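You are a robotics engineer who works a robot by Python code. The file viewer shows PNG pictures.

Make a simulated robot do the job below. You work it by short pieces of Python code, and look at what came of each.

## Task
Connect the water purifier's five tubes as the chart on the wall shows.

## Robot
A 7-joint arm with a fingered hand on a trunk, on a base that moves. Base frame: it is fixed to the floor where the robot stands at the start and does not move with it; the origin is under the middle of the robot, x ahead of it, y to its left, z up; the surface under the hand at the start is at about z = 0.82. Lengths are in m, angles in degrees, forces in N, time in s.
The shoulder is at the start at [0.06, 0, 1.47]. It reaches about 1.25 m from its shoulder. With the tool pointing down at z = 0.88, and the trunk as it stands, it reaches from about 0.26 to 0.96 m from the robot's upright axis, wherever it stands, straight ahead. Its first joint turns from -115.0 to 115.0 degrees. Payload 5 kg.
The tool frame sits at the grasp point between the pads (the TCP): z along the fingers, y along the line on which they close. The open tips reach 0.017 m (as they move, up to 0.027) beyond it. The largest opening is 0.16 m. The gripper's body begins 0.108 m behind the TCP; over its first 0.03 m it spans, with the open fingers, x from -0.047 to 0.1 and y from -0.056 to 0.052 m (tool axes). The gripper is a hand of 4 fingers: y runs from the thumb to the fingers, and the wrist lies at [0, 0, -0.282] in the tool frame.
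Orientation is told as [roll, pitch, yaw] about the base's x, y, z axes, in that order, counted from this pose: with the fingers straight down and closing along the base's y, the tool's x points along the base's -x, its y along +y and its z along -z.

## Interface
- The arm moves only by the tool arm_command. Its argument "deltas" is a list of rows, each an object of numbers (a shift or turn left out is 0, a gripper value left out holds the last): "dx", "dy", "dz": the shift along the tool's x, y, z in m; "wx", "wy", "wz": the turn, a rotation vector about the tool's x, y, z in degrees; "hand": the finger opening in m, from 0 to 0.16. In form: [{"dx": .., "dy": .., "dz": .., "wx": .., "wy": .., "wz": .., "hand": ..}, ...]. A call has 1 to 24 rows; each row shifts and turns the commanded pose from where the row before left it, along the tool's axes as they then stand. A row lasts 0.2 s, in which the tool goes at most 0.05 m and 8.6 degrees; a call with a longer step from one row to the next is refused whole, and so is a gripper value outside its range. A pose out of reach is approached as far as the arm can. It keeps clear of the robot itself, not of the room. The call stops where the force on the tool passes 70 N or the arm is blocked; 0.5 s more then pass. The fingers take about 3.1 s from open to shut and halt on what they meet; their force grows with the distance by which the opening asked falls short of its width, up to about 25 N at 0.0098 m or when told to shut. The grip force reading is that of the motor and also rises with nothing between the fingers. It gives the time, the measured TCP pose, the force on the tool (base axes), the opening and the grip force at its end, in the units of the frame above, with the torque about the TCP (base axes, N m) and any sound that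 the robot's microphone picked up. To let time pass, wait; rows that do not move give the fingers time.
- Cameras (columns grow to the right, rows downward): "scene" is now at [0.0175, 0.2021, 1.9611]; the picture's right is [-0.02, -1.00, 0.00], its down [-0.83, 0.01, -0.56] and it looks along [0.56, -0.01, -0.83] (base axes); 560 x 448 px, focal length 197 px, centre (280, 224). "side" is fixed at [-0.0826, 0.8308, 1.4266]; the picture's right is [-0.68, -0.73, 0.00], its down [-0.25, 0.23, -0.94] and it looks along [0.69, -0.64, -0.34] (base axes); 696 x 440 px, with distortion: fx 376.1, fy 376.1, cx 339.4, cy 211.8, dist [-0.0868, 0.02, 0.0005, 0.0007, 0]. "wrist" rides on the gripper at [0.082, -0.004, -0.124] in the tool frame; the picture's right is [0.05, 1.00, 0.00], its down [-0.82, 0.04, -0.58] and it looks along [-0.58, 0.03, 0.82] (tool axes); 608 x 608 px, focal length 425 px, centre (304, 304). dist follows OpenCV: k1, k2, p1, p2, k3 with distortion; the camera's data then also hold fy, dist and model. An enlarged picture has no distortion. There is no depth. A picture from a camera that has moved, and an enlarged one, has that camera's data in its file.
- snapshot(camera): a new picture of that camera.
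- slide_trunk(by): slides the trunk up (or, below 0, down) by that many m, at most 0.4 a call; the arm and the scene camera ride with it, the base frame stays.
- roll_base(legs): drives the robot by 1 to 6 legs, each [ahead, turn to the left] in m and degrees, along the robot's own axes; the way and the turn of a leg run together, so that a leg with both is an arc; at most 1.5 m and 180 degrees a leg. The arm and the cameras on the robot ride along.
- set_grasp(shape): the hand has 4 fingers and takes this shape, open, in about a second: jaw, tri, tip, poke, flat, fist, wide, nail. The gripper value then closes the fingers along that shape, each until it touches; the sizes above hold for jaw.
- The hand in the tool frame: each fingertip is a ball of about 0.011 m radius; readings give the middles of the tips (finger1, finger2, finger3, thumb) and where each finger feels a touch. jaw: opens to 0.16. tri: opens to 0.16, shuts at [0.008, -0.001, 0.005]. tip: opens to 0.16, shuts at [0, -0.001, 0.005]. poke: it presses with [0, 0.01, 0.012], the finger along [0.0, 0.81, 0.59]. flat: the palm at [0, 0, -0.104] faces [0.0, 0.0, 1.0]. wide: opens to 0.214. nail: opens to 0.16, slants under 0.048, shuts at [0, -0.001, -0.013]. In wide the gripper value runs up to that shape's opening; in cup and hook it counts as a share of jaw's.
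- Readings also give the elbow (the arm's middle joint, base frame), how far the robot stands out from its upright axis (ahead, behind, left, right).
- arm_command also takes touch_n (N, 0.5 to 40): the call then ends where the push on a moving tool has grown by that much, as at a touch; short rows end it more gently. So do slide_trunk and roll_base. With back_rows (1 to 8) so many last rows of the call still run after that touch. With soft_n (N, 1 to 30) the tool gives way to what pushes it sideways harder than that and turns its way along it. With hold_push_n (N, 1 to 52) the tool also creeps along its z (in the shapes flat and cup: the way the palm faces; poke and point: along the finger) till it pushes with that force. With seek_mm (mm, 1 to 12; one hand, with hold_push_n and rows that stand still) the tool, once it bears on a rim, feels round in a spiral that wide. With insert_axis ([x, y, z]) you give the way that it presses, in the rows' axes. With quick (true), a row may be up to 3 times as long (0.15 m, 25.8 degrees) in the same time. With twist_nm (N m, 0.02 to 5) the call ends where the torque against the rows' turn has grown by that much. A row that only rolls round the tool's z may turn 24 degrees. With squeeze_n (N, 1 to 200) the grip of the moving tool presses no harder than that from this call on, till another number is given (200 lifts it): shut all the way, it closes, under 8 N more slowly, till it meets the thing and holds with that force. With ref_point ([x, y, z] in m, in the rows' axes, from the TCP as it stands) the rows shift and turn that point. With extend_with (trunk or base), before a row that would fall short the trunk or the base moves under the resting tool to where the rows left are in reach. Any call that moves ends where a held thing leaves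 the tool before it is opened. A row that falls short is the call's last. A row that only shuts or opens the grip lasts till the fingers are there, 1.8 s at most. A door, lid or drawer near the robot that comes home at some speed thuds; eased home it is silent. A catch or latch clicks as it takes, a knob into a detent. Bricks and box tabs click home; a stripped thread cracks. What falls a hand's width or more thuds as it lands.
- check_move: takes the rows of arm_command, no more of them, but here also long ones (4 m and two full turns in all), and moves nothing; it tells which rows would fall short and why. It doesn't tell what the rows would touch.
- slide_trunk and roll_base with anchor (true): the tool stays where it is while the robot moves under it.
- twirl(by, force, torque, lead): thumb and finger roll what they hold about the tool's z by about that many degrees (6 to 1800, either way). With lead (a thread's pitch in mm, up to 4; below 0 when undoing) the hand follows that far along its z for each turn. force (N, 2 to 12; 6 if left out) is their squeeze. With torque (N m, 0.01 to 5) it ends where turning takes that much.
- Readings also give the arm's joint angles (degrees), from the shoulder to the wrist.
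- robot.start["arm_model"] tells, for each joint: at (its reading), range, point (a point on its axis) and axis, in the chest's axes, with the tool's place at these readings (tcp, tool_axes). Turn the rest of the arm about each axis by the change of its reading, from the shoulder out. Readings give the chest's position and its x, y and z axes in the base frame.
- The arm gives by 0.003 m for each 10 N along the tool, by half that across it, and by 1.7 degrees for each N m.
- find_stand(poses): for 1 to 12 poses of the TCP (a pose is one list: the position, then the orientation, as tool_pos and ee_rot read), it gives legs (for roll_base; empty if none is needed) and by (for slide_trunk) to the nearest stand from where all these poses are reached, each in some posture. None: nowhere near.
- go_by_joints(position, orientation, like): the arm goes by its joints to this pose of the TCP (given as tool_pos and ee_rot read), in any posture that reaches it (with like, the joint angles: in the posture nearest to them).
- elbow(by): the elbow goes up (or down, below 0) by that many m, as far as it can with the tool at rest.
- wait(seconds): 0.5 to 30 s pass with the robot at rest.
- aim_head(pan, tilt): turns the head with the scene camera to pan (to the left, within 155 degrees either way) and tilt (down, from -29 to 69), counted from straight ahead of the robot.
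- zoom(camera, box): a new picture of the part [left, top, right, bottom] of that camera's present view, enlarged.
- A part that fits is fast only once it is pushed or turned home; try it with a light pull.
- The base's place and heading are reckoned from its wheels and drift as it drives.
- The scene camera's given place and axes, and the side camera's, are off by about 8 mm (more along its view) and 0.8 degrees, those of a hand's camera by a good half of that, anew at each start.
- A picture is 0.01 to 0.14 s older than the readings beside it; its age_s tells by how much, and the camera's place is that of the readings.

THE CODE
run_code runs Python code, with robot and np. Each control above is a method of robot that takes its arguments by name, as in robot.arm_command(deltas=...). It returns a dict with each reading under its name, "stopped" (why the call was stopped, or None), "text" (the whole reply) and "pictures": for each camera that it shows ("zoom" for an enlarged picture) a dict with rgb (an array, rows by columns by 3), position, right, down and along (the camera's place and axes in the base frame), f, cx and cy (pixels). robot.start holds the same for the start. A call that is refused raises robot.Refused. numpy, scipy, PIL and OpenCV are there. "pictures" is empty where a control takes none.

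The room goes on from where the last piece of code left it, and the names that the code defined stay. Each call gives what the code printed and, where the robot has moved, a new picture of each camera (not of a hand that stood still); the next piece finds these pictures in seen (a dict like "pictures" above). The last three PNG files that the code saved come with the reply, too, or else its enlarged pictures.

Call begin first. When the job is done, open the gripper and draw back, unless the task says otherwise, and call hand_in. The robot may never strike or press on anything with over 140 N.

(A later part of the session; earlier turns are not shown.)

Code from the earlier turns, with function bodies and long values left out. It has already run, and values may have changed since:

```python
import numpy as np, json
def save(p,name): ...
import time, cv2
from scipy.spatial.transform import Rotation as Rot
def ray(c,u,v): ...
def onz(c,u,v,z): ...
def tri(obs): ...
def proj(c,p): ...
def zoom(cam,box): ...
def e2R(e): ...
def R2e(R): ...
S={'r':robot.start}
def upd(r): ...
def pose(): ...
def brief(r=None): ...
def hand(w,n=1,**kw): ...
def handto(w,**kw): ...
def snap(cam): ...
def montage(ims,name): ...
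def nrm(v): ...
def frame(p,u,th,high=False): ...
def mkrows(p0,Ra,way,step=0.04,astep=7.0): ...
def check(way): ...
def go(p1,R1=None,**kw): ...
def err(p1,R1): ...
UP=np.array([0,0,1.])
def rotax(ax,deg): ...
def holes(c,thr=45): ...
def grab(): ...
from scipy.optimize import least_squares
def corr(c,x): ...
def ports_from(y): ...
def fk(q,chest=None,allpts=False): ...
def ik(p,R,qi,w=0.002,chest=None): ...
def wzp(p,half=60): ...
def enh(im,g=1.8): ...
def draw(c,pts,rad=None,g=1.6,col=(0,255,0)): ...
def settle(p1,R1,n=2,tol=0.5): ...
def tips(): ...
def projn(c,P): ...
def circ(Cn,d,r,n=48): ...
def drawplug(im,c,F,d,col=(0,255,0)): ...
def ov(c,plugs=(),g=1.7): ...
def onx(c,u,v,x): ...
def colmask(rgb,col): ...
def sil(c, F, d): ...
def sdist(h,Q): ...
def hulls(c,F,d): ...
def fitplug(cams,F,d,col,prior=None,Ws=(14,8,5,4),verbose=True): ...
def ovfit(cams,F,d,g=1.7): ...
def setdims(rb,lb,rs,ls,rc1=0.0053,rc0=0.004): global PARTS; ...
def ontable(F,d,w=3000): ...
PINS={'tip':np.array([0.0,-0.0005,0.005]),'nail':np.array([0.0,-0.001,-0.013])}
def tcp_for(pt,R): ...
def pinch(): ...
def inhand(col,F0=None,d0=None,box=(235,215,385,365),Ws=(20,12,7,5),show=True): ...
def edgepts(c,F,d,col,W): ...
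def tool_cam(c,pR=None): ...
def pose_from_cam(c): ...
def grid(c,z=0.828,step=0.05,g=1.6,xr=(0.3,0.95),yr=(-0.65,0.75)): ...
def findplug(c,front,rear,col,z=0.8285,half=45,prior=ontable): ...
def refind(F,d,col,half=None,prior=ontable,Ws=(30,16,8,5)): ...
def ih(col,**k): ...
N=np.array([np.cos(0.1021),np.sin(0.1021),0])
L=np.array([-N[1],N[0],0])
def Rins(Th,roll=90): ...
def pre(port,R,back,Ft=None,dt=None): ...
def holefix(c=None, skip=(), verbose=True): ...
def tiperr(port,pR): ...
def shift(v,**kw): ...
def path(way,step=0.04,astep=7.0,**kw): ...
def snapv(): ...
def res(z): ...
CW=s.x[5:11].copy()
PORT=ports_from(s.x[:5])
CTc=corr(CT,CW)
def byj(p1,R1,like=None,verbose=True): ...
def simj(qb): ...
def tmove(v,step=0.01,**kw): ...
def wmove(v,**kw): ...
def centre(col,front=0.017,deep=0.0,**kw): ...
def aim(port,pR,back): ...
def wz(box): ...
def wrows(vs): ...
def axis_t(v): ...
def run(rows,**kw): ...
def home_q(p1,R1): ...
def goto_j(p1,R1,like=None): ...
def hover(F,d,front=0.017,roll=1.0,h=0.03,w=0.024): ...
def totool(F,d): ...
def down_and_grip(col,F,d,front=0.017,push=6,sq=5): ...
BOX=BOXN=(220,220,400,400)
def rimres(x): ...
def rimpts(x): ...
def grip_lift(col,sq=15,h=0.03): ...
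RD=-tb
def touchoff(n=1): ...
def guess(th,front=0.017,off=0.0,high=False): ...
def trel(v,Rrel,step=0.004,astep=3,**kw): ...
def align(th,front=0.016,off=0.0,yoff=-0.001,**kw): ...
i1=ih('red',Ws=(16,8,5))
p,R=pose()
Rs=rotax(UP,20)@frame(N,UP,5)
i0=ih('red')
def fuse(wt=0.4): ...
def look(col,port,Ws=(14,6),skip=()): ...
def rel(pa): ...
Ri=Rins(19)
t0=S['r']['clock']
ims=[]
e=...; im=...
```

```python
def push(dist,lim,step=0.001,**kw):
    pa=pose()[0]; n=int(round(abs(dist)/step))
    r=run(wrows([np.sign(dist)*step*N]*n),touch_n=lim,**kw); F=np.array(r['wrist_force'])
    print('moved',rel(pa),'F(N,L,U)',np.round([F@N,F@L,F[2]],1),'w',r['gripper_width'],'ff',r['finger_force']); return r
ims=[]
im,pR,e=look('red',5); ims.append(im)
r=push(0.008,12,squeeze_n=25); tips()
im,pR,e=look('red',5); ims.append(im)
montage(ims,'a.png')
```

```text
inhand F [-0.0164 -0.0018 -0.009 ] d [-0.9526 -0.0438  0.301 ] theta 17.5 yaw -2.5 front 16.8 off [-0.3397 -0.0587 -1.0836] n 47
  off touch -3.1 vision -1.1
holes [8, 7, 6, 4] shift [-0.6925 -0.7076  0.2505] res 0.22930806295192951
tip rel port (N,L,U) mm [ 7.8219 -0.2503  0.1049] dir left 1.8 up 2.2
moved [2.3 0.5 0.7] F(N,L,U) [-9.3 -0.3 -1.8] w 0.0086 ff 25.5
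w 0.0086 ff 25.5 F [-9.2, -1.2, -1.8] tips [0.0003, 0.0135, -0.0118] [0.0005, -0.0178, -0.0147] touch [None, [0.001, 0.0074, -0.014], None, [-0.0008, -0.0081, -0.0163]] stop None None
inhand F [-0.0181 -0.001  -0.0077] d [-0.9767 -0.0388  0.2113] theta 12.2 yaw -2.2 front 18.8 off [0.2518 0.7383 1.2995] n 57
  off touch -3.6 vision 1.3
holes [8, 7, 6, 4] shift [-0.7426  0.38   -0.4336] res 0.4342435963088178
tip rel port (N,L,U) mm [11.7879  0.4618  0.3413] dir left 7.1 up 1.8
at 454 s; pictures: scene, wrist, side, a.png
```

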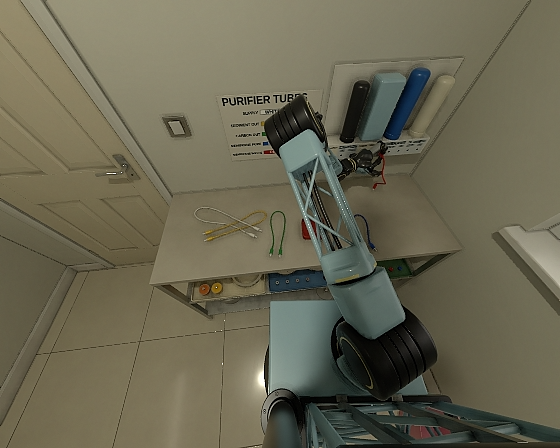

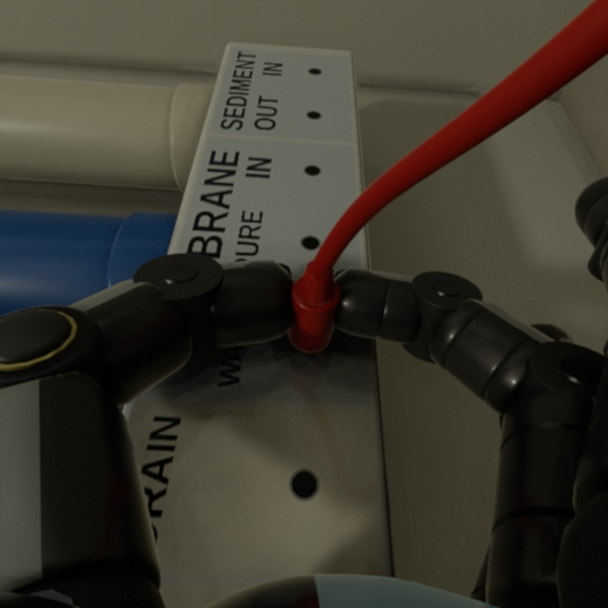

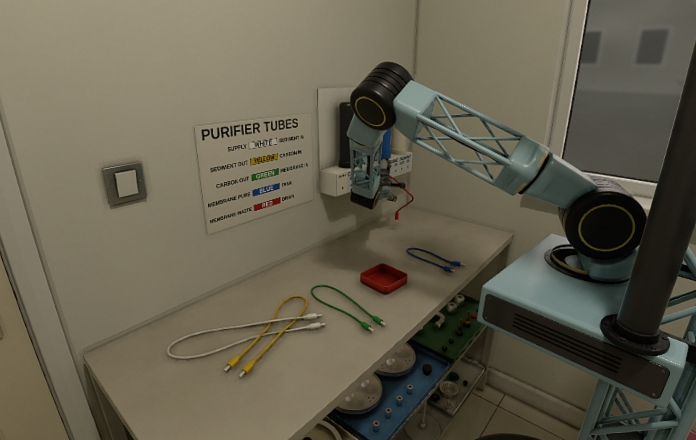

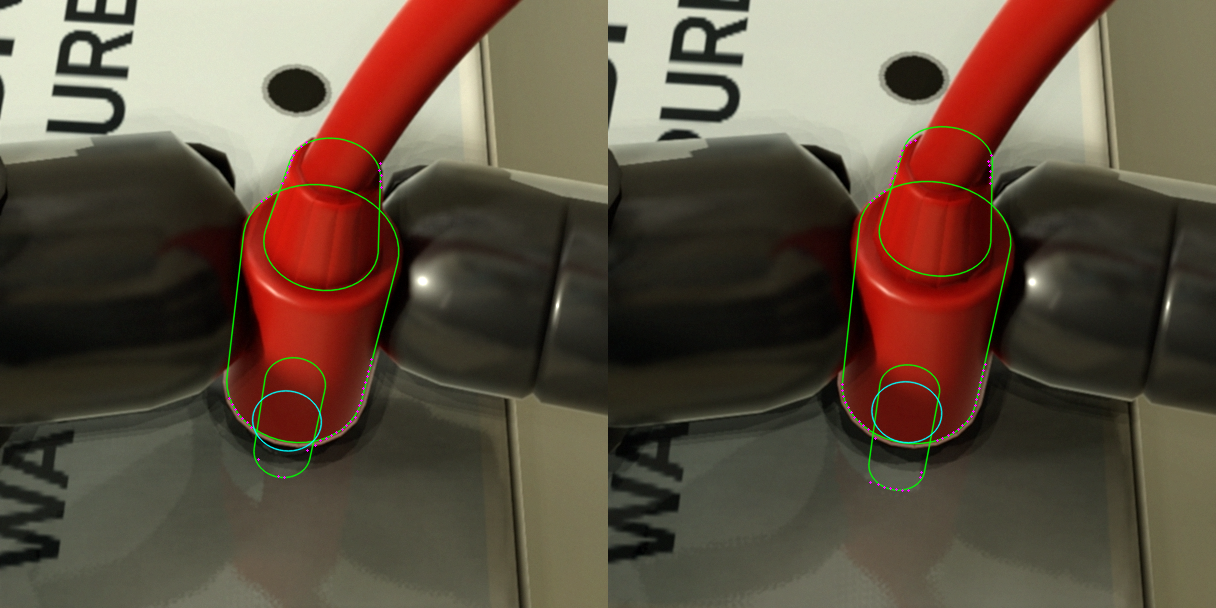

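```python
r=upd(robot.wait(seconds=0.5)); print(r['text'])
def szoom(cam,P,half):
    c=snap(cam)
    if 'dist' in c:
        q=np.array(P)-c['position'];x=(q@c['right'])/(q@c['along']);y=(q@c['down'])/(q@c['along']);r2=x*x+y*y;k=1+c['dist'][0]*r2+c['dist'][1]*r2*r2
        u,v=c['cx']+c['f']*x*k,c['cy']+c['f']*y*k
    else: u,v=proj(c,P)
    return zoom(cam,[u-half*1.25,v-half,u+half*1.25,v+half])
montage([enh(szoom('scene',PORT[5],32)['rgb']),enh(szoom('side',PORT[5],32)['rgb'])],'a.png')
```

```text
clock: 454.9
tool_pos: [0.8498, -0.3036, 1.0433]
ee_rot: [-89.9, 0.5, 25.1]
wrist_force: [-8.9, -1.7, -1.1]
mean force: [-9.08, -1.62, -1.92]
wrist_torque: [-0.06, 0.01, 0.12]
gripper_width: 0.0086
finger_force: 24.8
shape: nail
fingertips: [[0.0289, 0.0942, 0.0039], [0.0003, 0.0135, -0.0118], [-0.0289, 0.0944, 0.0046], [0.0005, -0.0178, -0.0147]]
touch: [-, [0.0001, 0.0071, -0.0145], -, [-0.0011, -0.0084, -0.0156]]
joint angles: [-24.5, 61.6, -39.8, 100.1, -99.2, 50.6, -15.3]
elbow: [0.484, 0.1639, 1.377]
trunk travel left (down, up): [-0.521, 0.469]
robot x, y, heading: [-0.0038, 0.0, -0.1]
stands out: [0.894, 0.31, 0.35, 0.35]
chest position: [0.0001, -0.0003, 1.1663]
chest axes: [[1.0, 0.0, 0.0003], [0.0, 1.0, 0.0], [-0.0003, 0.0, 1.0]]
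head pan, tilt: [-1.0, 55.6]
at 455 s; pictures: scene, wrist, side, a.png
```

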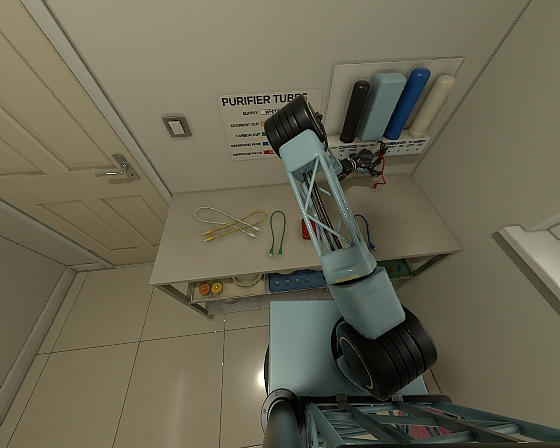

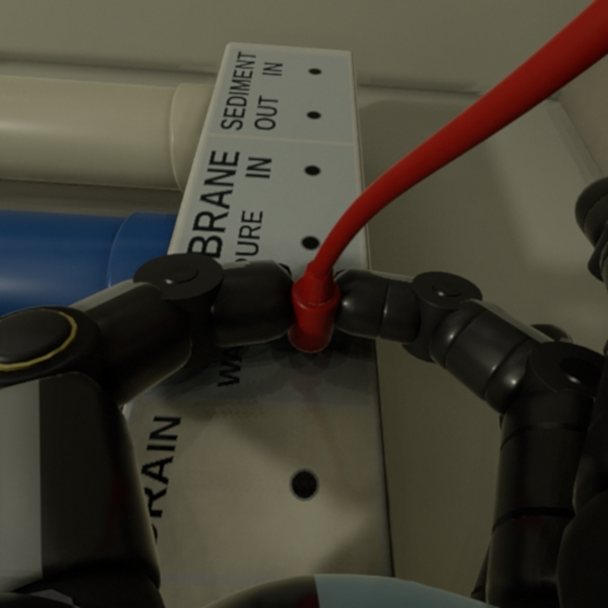

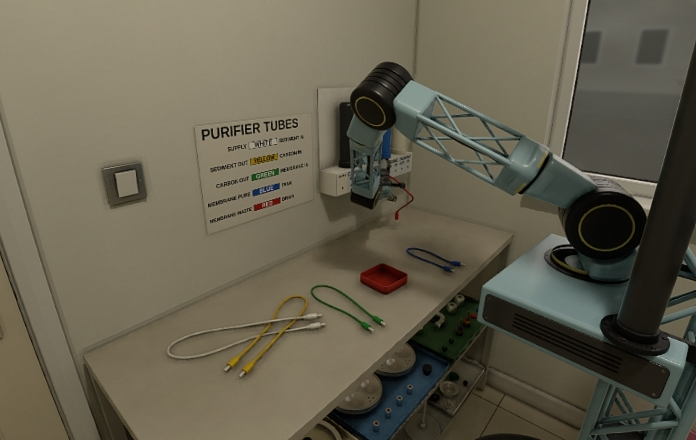

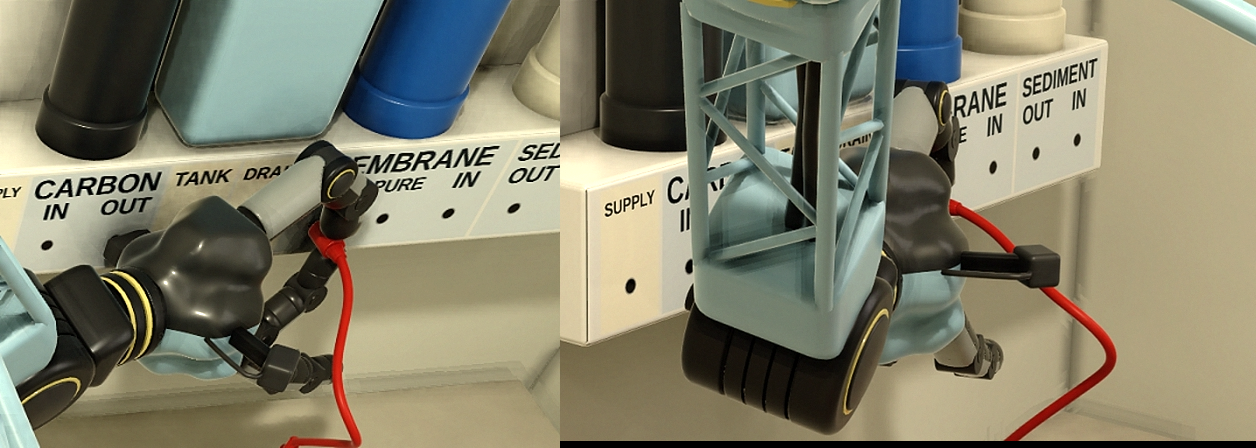

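```python
def gap():
    return (PORT[0]-pinch())@N*1000
for k in range(4):
    r=push(0.002,10); print('pinch-face %.1f'%gap(), r.get('touch'))
    if np.array(r['wrist_force'])@N<-20: break
montage([enh(wz(BOX)['rgb']),enh(szoom('scene',PORT[5],32)['rgb'])],'a.png')
```

```text
moved [ 0.5 -0.6  1. ] F(N,L,U) [-13.    0.1   0.1] w 0.0088 ff 25.2
pinch-face 18.6 [None, [-0.0004, 0.0073, -0.0143], None, [-0.0016, -0.0078, -0.015]]
moved [ 1.2 -0.6  1.1] F(N,L,U) [-15.4   0.3  -1.7] w 0.0091 ff 24.8
pinch-face 17.4 [None, [-0.0003, 0.0064, -0.0141], None, [-0.0005, -0.0078, -0.0156]]
!! heard: snap
moved [ 4.2  1.  -1.1] F(N,L,U) [-12.5  -0.9  -1.1] w 0.009 ff 25.0
pinch-face 13.2 [None, [0.0004, 0.0073, -0.0139], None, [-0.0012, -0.0086, -0.0162]]
moved [ 0.2 -0.1  0. ] F(N,L,U) [-14.7   0.6  -0.7] w 0.0091 ff 25.1
pinch-face 13.0 [None, [-0.0004, 0.0072, -0.014], None, [0.0001, -0.0082, -0.0161]]
at 458 s; pictures: scene, wrist, side, a.png
```

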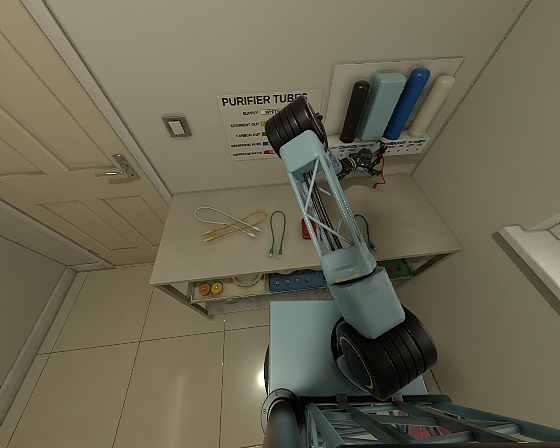

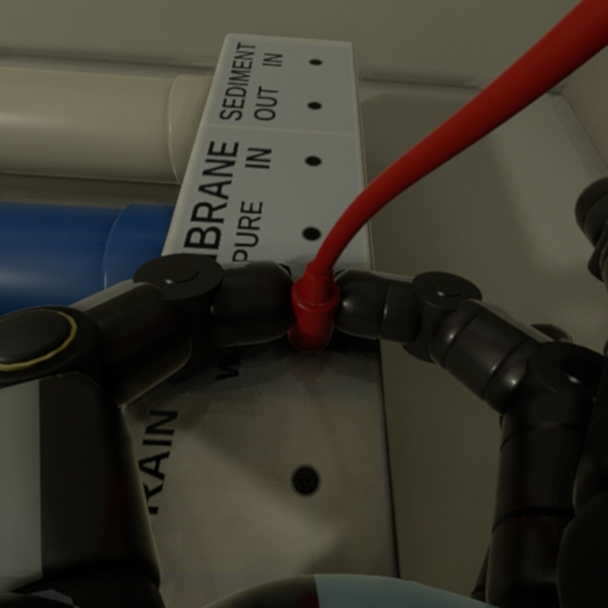

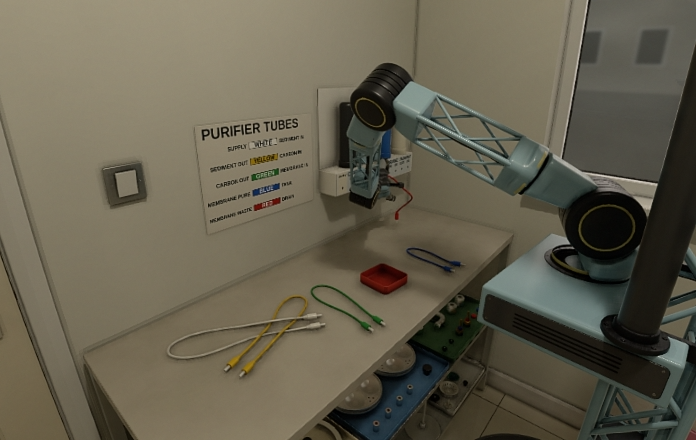

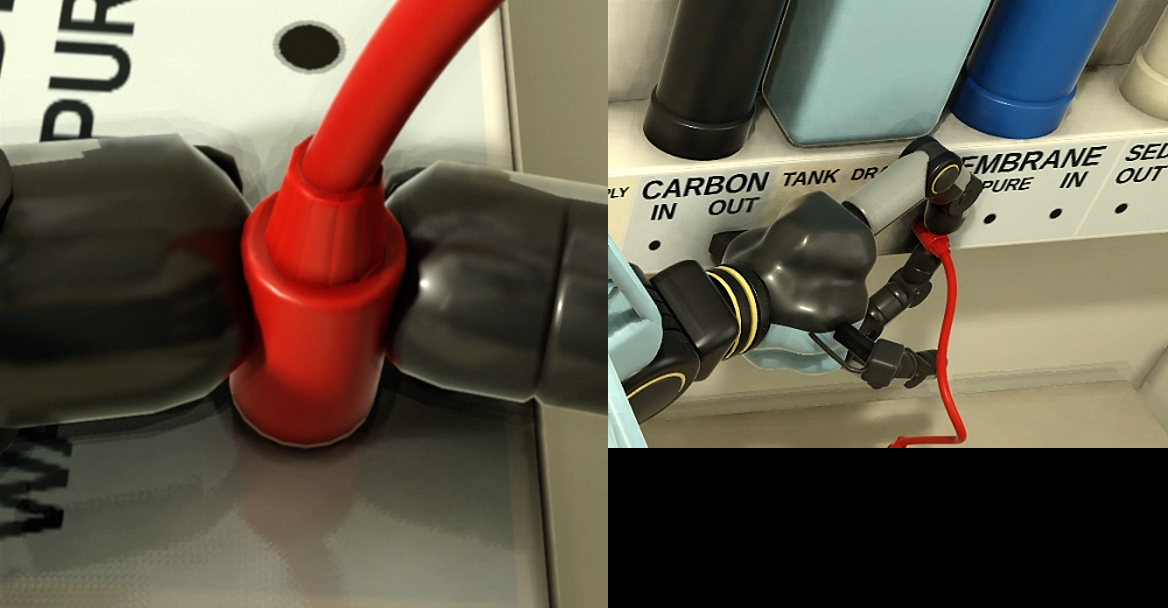

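```python
def Fn(): return float(np.array(S['r']['wrist_force'])@N)
def pulltest(target=4.0):
    for k in range(14):
        f=Fn()
        if f>target: break
        dd=0.003 if f<-6 else 0.001
        r=run(wrows([-dd*N]+[np.zeros(3)]))
    print('pull %.1f N, pinch-face %.1f'%(Fn(),gap()))
    r=run(wrows([0.0015*N]))
pulltest()
r=handto(0.032); tips()
r=wmove(-0.02*N+0.03*L,step=0.01); r=wmove(-0.06*N+0.06*L+0.02*UP,step=0.02)
upd(robot.wait(seconds=2))
montage([enh(szoom('scene',PORT[5]+[-0.04,0,-0.05],45)['rgb']),enh(szoom('side',PORT[5]+[-0.04,0,-0.08],50)['rgb'])],'a.png')
```

```text
pull 5.2 N, pinch-face 15.1
w 0.0323 ff 0.2 F [-0.5, 0.5, -0.3] tips [0.0002, 0.0271, -0.0124] [-0.0004, -0.03, -0.0131] touch None stop None None
at 467 s; pictures: scene, wrist, side, a.png
```

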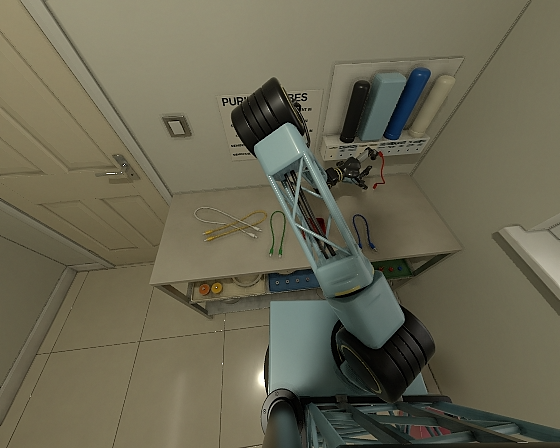

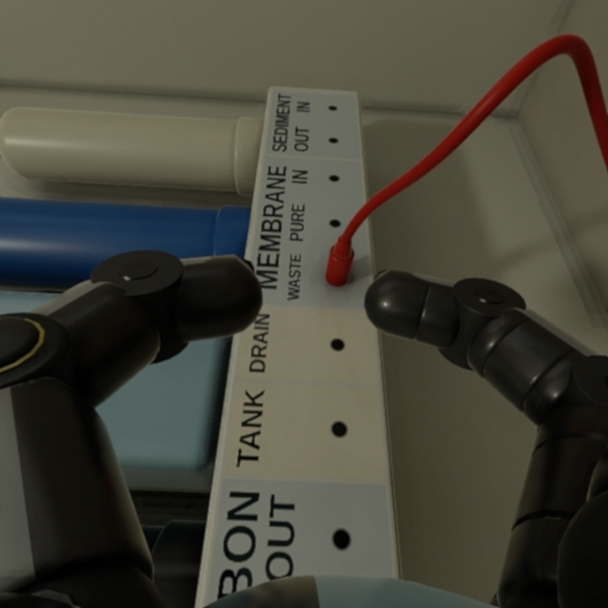

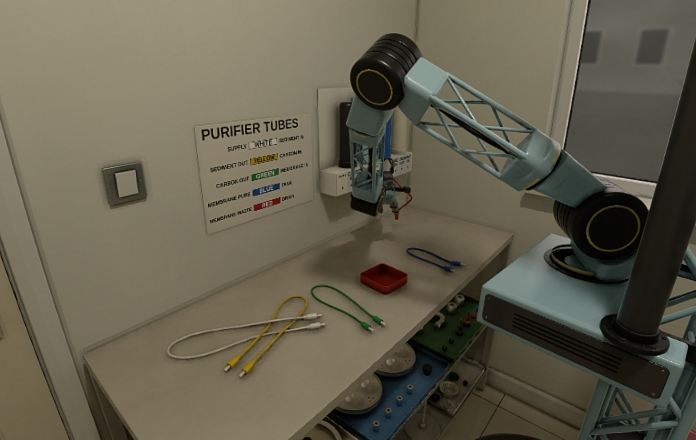

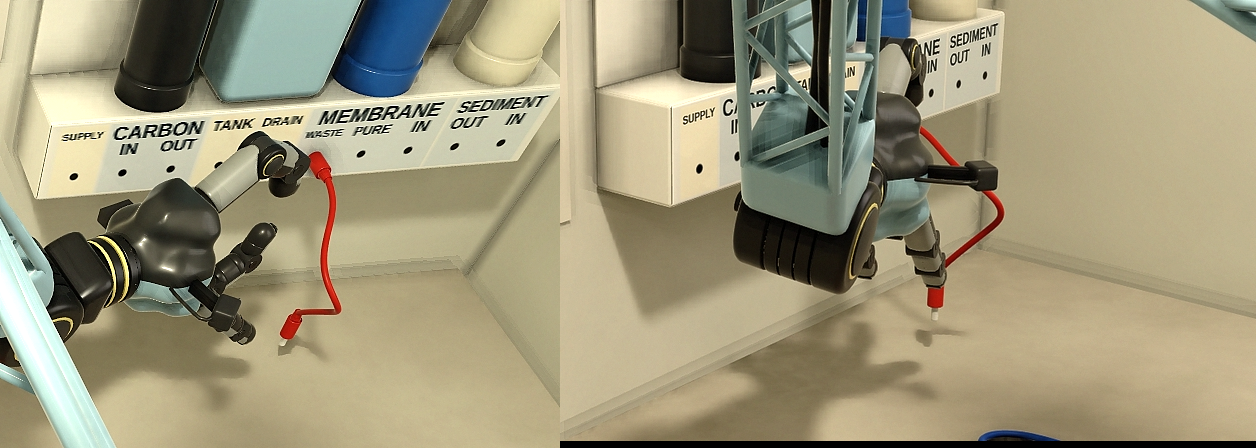

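```python
zc=szoom('scene',PORT[5]+[-0.04,0,-0.05],45); zs=szoom('side',PORT[5]+[-0.04,0,-0.08],50)
def debias(c,known):
    # rotate camera so that known points project right
    def f(x): return np.concatenate([proj(corr(c,np.r_[0,0,0,x]),P)-uv for P,uv in known]+[x*30])
    return corr(c,np.r_[0,0,0,least_squares(f,np.zeros(3)).x])
zc2=debias(zc,[(PORT[0],(74,176)),(PORT[2],(171,169)),(PORT[6],(361,154)),(PORT[9],(501,143))])
zs2=debias(zs,[(PORT[0],(700-560,169)),(PORT[8],(959-560,86)),(PORT[9],(986-560,75))])
print(tri([(zc2,287,336),(zs2,935-560,306)]),tri([(zc2,283,345),(zs2,935-560,320)]),tri([(zc2,336,310),(zs2,1001-560,215)]))
```

```text
(array([ 0.7921, -0.3073,  0.8699]), array([0.0021, 0.0021])) (array([ 0.7919, -0.3082,  0.8559]), array([0.002, 0.002])) (array([ 0.716 , -0.2917,  0.9813]), array([0.0015, 0.0015]))
at 467 s; pictures: 477_zoom.png, 479_zoom.png
```

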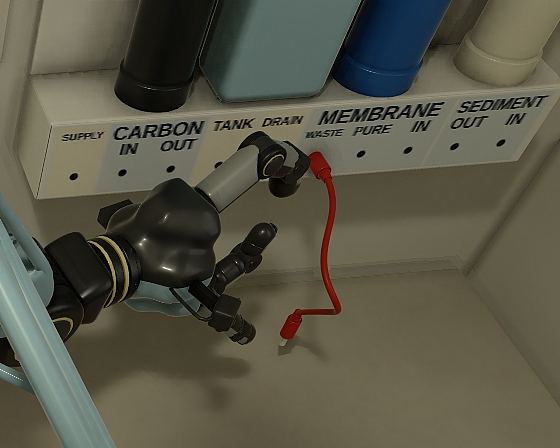

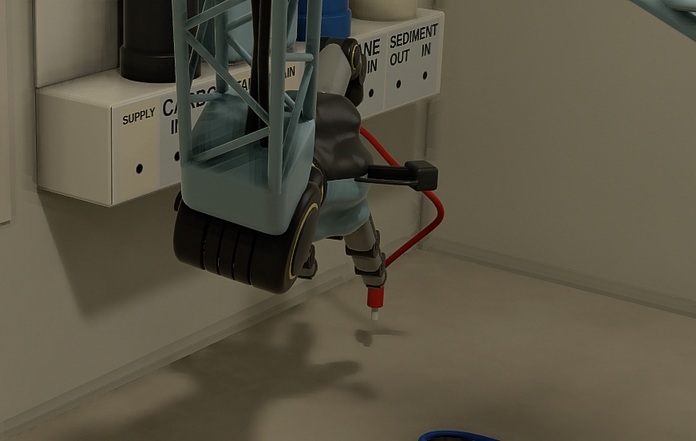

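```python
Fh=np.array([0.7921,-0.3073,0.8699]); dh=np.array([0,0,-1.])
uh=rotax(UP,15)@L; Rg=frame(dh,uh,25); print(Rg)
pg=tcp_for(Fh-0.016*dh,Rg)
way=[(pg+uh*0.10+[0,0,0.08],Rg),(pg+uh*0.04+[0,0,0.005],Rg)]
check(way)
q=np.array(S['r']['joint angles'])
for p1,R1 in way:
    q,e=ik(np.array(p1),R1,q); print(q.round(0),round(e,3))
r=path(way,step=0.025,astep=6); brief(); upd(robot.wait(seconds=0.5))
F,d,im=refind(Fh,dh,'red',prior=None,Ws=(40,25,14,7,5))
montage([im],'a.png')
```

```text
[[ 0.1504 -0.9345  0.3226]
 [-0.3949 -0.3559 -0.847 ]
 [ 0.9063  0.     -0.4226]]
every row is in reach
fingertips at the last pose, as now bent (base frame): [[0.663, -0.325, 0.919], [0.751, -0.281, 0.89], [0.655, -0.301, 0.864], [0.803, -0.26, 0.89]]
[ -52.   83.  -74.  111. -142.  -13.  -35.] 0.001
[ -44.   88.  -70.  105. -140.   -8.  -34.] 0.0
t 471.2 pos [0.7816, -0.2794, 0.884] rot [0.4, 64.8, 111.2] F [-0.1, 0.1, -0.5] T [0.01, 0.02, -0.02] w 0.0325 ff 0.1 stop None
   q [-23.9, 62.5, -36.0, 105.1, -87.8, 31.7, -108.1] elbow [0.4926, 0.1616, 1.3664]
fit [ 0.7978 -0.3069  0.8711] [ 0.0105 -0.0308 -0.9995] n [111] med 0.18
at 472 s; pictures: scene, wrist, side, a.png
```

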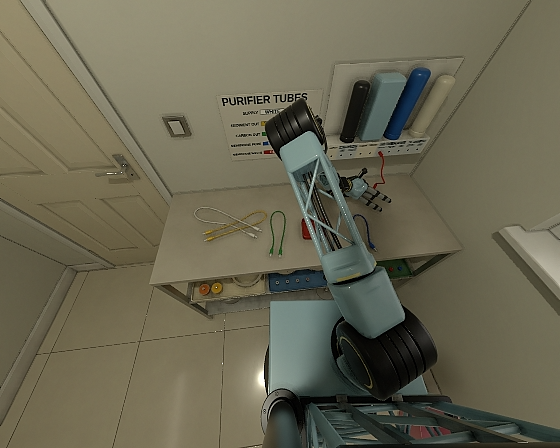

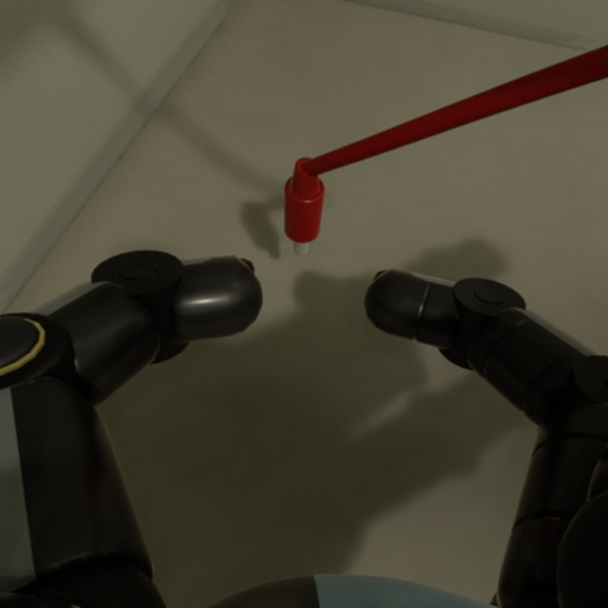

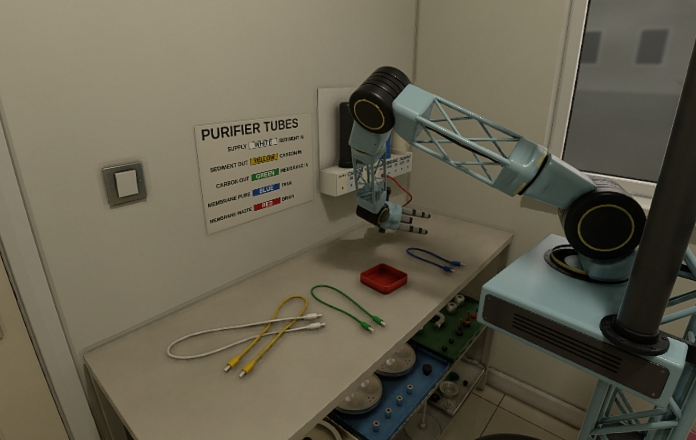

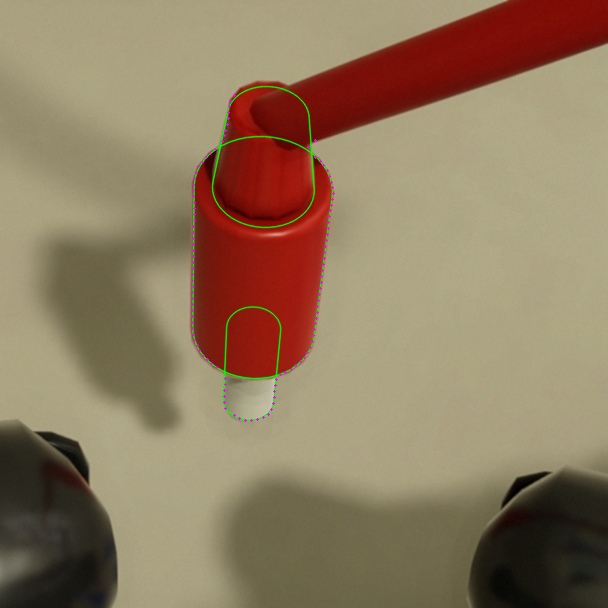

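```python
def totool_cam(F,d):
    p,R=pose_from_cam(S['zlast']); S['Ft']=R.T@(F-p); S['dt']=R.T@d
totool_cam(F,d)
align(23,front=0.017,off=0.001,step=0.008); upd(robot.wait(seconds=0.5))
i0=ih('red',Ws=(20,10,5))
align(23,front=0.017,off=0.0008); 
i1=ih('red',Ws=(14,7,5))
r=hand(0.0,squeeze_n=4); tips(); touchoff(3)
i2=ih('red',Ws=(16,8,5))
montage([i0,i1,i2],'a.png')
```

```text
align [19.1343 -3.2882 38.4376] [0.0066 3.8647 0.0142]
inhand F [-0.0172 -0.0031 -0.0057] d [-0.9261 -0.0045  0.3772] theta 22.2 yaw -0.3 front 18.8 off [ 0.1168 -2.0481  0.2623] n 102
align [-2.0067 -1.079   0.1842] [ 0.0995 -0.8416  0.2393]
inhand F [-0.0157 -0.002  -0.0055] d [-0.9236 -0.0007  0.3835] theta 22.5 yaw -0.0 front 17.4 off [ 0.3448 -0.9516  0.8285] n 104
w 0.012 ff 3.9 F [1.4, -0.5, 0.0] tips [0.0, 0.0132, -0.0122] [0.0001, -0.0207, -0.0152] touch [None, [0.0004, 0.0049, -0.0124], None, [0.0017, -0.0099, -0.0128]] stop None None
touch mid [  0.35    -2.05   -11.4333] -> offset [0.6125 2.7417]
inhand F [-0.0158 -0.0027 -0.0054] d [-0.927  -0.0105  0.3749] theta 22.0 yaw -0.6 front 17.5 off [ 0.4404 -1.4787  1.0476] n 49
at 477 s; pictures: scene, wrist, side, a.png
```

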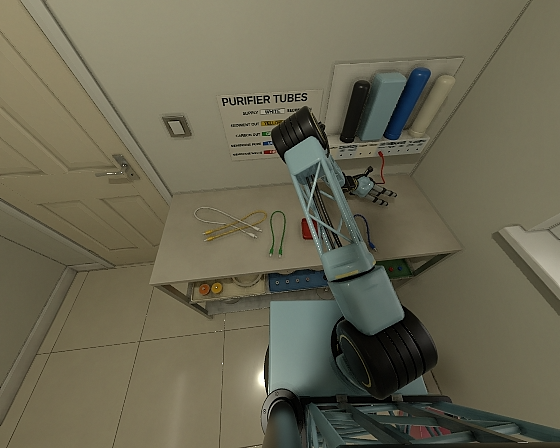

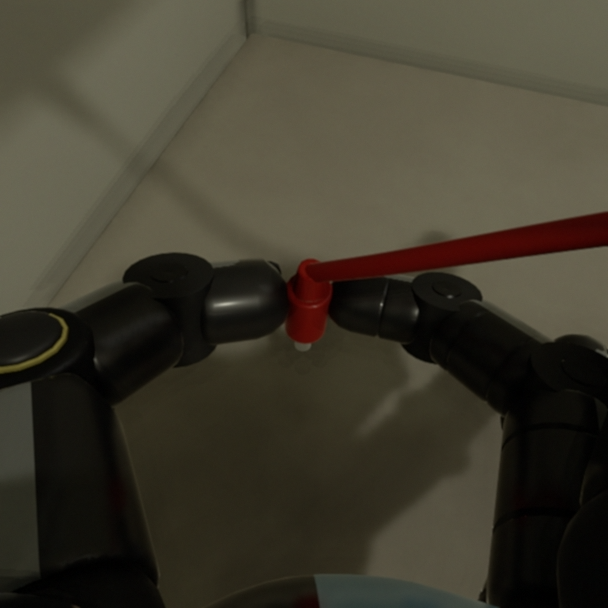

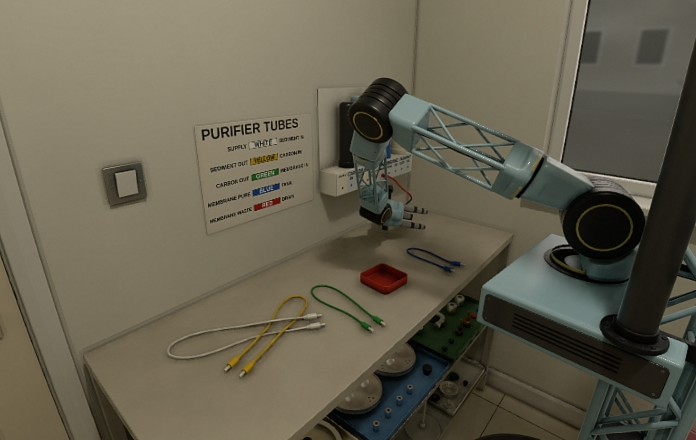

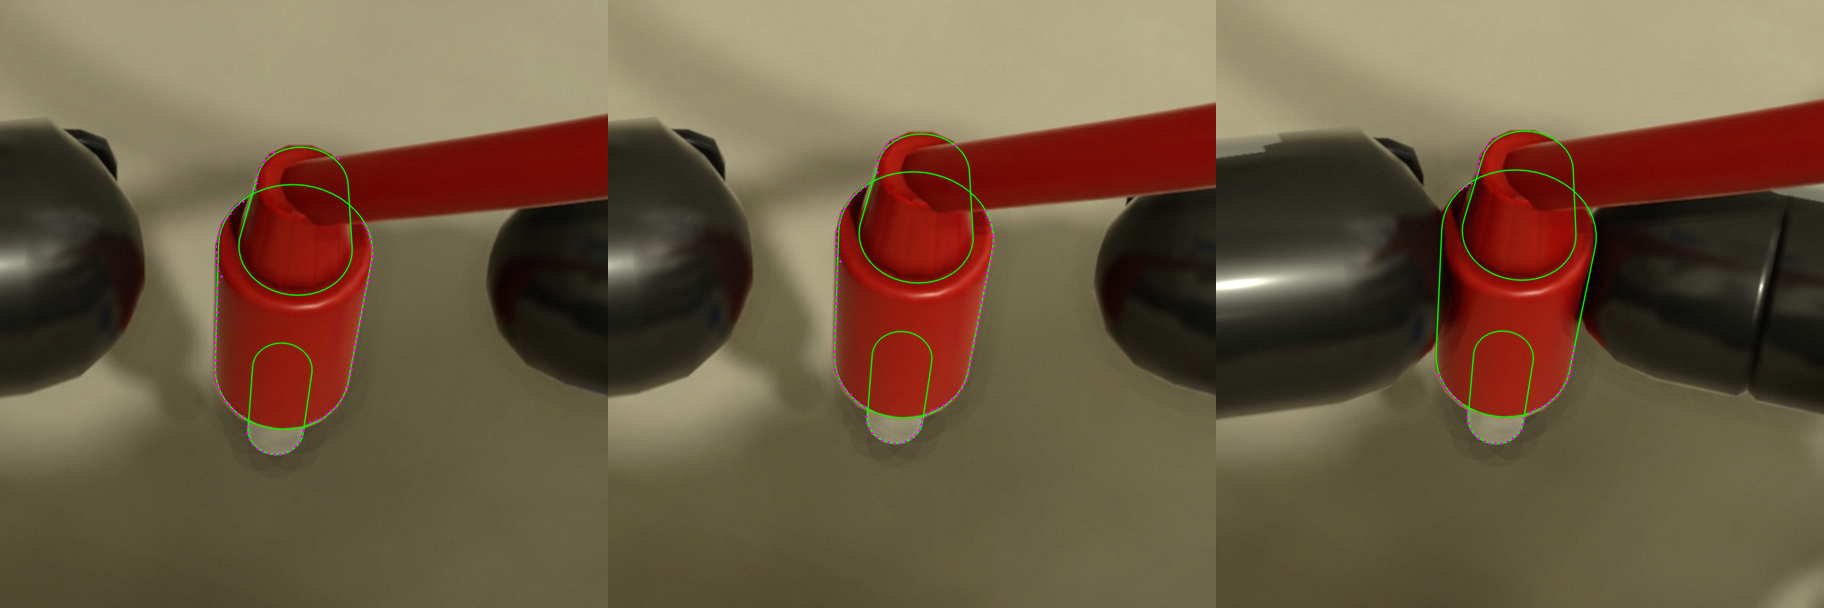

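```python
def theta(): return np.degrees(np.arctan2(S['dt'][2],-S['dt'][0]))
def insert(col,port,skip=(),ims=None):
    ims=[] if ims is None else ims; t0=S['r']['clock']
    im,pR,e=look(col,port,Ws=(20,10,5),skip=skip); ims.append(im)
    if abs(S['off'])>0.006 or np.linalg.norm(e-N*(e@N))>0.012: print('ABORT'); return ims
    r=run(wrows([(-e-0.0035*N)/2]*2))
    im,pR,e=look(col,port,skip=skip); ims.append(im)
    lat=e-N*(e@N)
    if np.linalg.norm(lat)>0.0022:
        r=run(wrows([-lat])); im,pR,e=look(col,port,skip=skip); ims[-1]=im; lat=e-N*(e@N)
    p,R=pR; dw=R@S['dt']; sw=(dw-N*(dw@N))*0.030   # swing of the hand that straightens the plug
    sw=sw-UP*sw[2]*0.5
    pa=pose()[0]; dist=-(e@N)
    r=run(wrows([-lat,N*(dist+0.0015)/2,N*(dist+0.0015)/2]+[0.0023*N+sw/3]*3+[0.002*N]),touch_n=6); tips(); print(rel(pa),'expected',round(dist*1000+10.4,1),'pinch-face %.1f'%gap(),'t',r['clock']-t0)
    return ims
def home(maxf=24):
    got=False
    for k in range(12):
        r=push(0.002,10,squeeze_n=25); print('   pinch-face %.1f'%gap())
        if 'snap' in r['text'] or 'click' in r['text']: got=True; break
        if Fn()<-maxf: break
    return got
r=hand(0.022); upd(robot.wait(seconds=1)); i0=ih('red',Ws=(16,8,5)); align(23,front=0.017,off=0.0)
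r=hand(0.0,squeeze_n=4); tips(); touchoff(2); i0=ih('red',Ws=(16,8,5))
hand(0.0,squeeze_n=20)
Ri=Rins(theta()); p,R=pose()
Rm=Rot.from_matrix(R)*Rot.from_rotvec(Rot.from_matrix(R.T@Ri).as_rotvec()*0.5)
r=path([(np.array([0.775,-0.275,0.975]),Rm.as_matrix()),(pre(4,Ri,0.04),Ri),(pre(4,Ri,0.012),Ri)],step=0.03,astep=7); brief(); tips()
ims=insert('red',4,skip=(5,))
ims.append(enh(wz(BOX)['rgb'])); montage(ims,'a.png')
```

```text
inhand F [-0.0175 -0.0046 -0.0045] d [-0.9239  0.0041  0.3827] theta 22.5 yaw 0.2 front 19.4 off [ 0.4469 -3.674   1.118 ] n 82
align [-1.8828 -2.6436  2.0356] [-0.0903 -0.4994 -0.2152]
w 0.0111 ff 4.0 F [-0.4, -0.2, -0.5] tips [0.0004, 0.0139, -0.0131] [0.0, -0.0196, -0.0142] touch [None, [0.0002, 0.0058, -0.0127], None, [0.0006, -0.0088, -0.0145]] stop None None
touch mid [ -0.025  -1.2   -12.7  ] -> offset [-0.0437  0.525 ]
inhand F [-0.0157 -0.0021 -0.0067] d [-0.9217 -0.0063  0.3878] theta 22.8 yaw -0.4 front 16.9 off [-0.1219 -1.0225 -0.3064] n 54
t 488.6 pos [0.8208, -0.2551, 1.0411] rot [-90.0, 0.1, 28.3] F [-0.1, 0.3, -0.1] T [0.02, -0.02, 0.03] w 0.0094 ff 19.9 stop None
   q [-25.7, 57.1, -34.3, 107.2, -104.4, 56.9, -10.9] elbow [0.4621, 0.1691, 1.4066]
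w 0.0094 ff 19.9 F [-0.1, 0.3, -0.1] tips [0.0007, 0.0138, -0.0124] [0.0004, -0.0187, -0.0151] touch [None, [0.0007, 0.0056, -0.0132], None, [0.0006, -0.0081, -0.0147]] stop None None
inhand F [-0.0178 -0.002  -0.0053] d [-0.9343 -0.021   0.3559] theta 20.9 yaw -1.2 front 19.3 off [ 0.3194 -0.5968  0.8033] n 48
  off touch -1.1 vision 0.9
holes [8, 3] shift [ 0.5922 -0.2199 -0.3801] res 0.5008735348532127
tip rel port (N,L,U) mm [-11.0074   0.4548  -1.5396] dir left 1.6 up 1.1
inhand F [-0.0182 -0.002  -0.0048] d [-0.9344 -0.0203  0.3556] theta 20.8 yaw -1.2 front 20.0 off [ 0.4388 -0.6181  1.1178] n 52
  off touch -1.5 vision 1.2
holes [3] shift [-0.072  -0.7714 -0.5164] res 0.04651291918332845
tip rel port (N,L,U) mm [-3.4524  0.2917  0.5045] dir left 1.8 up 1.0
w 0.0093 ff 19.2 F [-3.5, -0.8, -1.0] tips [0.0007, 0.0138, -0.0124] [0.0004, -0.0187, -0.0151] touch [None, [0.0004, 0.0065, -0.0137], None, [-0.0006, -0.0089, -0.0141]] stop None None
[13.1 -0.6 -0.3] expected 13.9 pinch-face 23.0 t 2.5
at 491 s; pictures: scene, wrist, side, a.png
```

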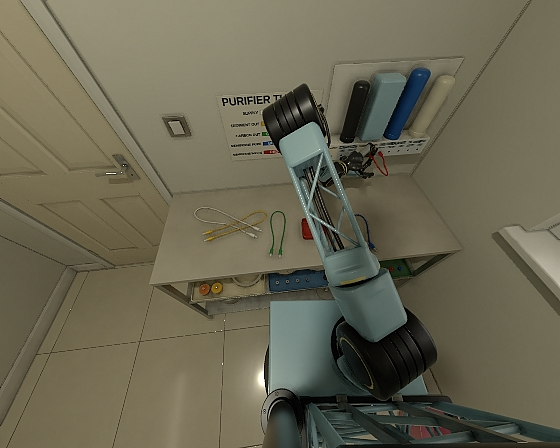

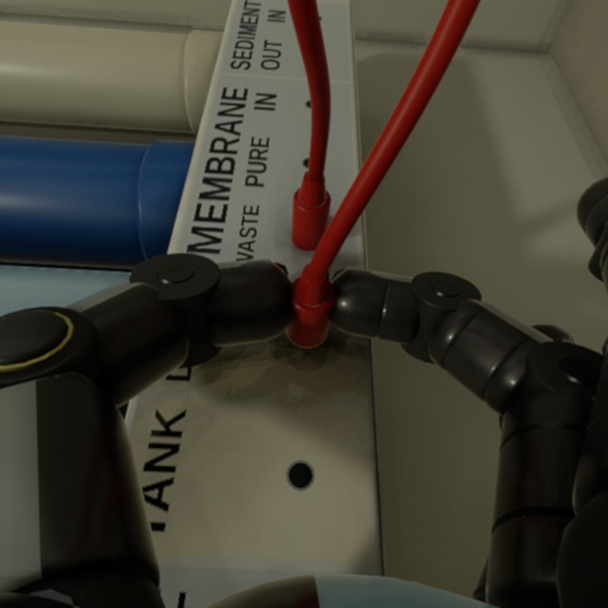

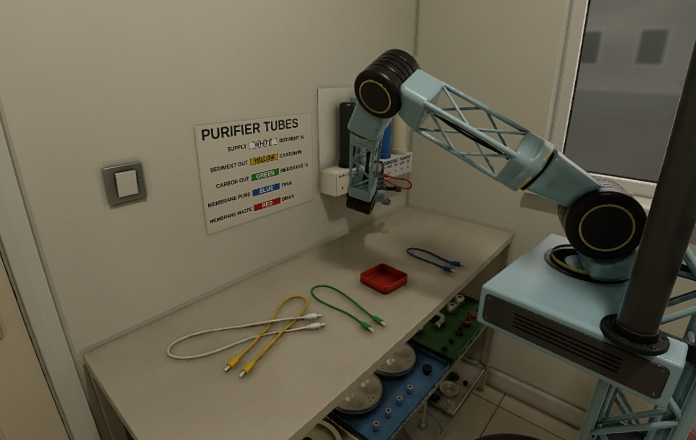

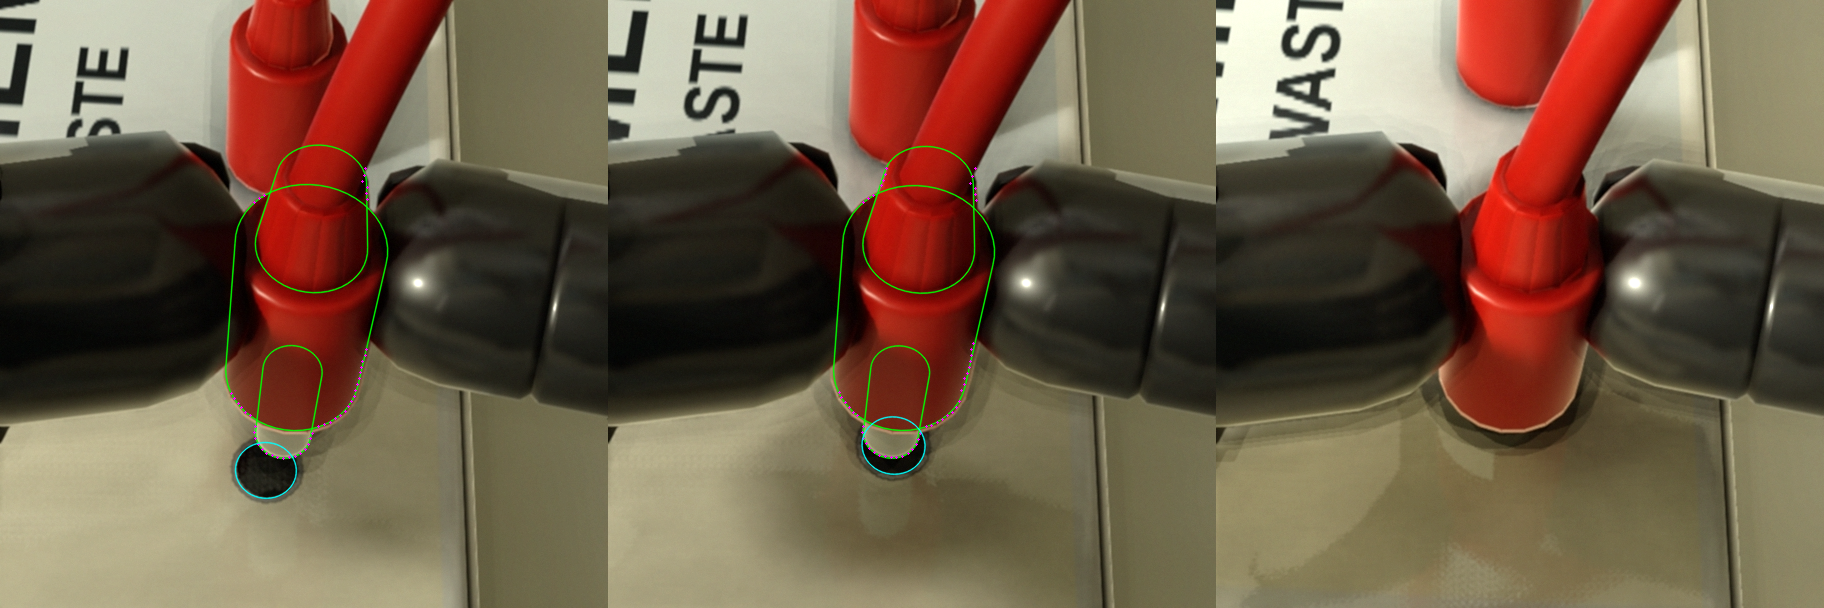

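```python
def finish():
    got=home(); print('snap',got)
    if got:
        r=push(0.002,8); print('   pinch-face %.1f'%gap())
        pulltest(); r=handto(0.030); tips()
    return got
if finish():
    r=wmove(-0.012*N+0.03*L,step=0.01); r=wmove(-0.06*N+0.07*L+0.02*UP,step=0.02)
upd(robot.wait(seconds=1))
montage([enh(szoom('scene',PORT[5]+[-0.04,0,-0.03],45)['rgb']),enh(wz([220,130,460,370])['rgb'])],'a.png')
```

```text
moved [ 2.2 -1.3 -1.1] F(N,L,U) [-6.8  0.1 -1.4] w 0.009 ff 25.2
   pinch-face 20.8
moved [0.3 0.1 0. ] F(N,L,U) [-8.  -0.3  0. ] w 0.009 ff 24.8
   pinch-face 20.5
moved [-0.2  1.   0.9] F(N,L,U) [-10.5  -0.9   0.1] w 0.009 ff 25.3
   pinch-face 20.7
moved [2.5 0.8 1.3] F(N,L,U) [-9.5 -0.4 -0.4] w 0.009 ff 25.1
   pinch-face 18.2
!! heard: snap
moved [ 2.  -1.5  0. ] F(N,L,U) [-11.2   0.7  -0.7] w 0.009 ff 24.3
   pinch-face 16.2
snap True
moved [ 0.3 -0.1  0.1] F(N,L,U) [-15.3   1.3  -0.2] w 0.0093 ff 25.3
   pinch-face 16.0
pull 4.8 N, pinch-face 16.3
w 0.0303 ff 0.1 F [-0.3, -0.1, 0.1] tips [0.0005, 0.0259, -0.0117] [-0.0003, -0.0277, -0.0148] touch None stop None None
at 504 s; pictures: scene, wrist, side, a.png
```

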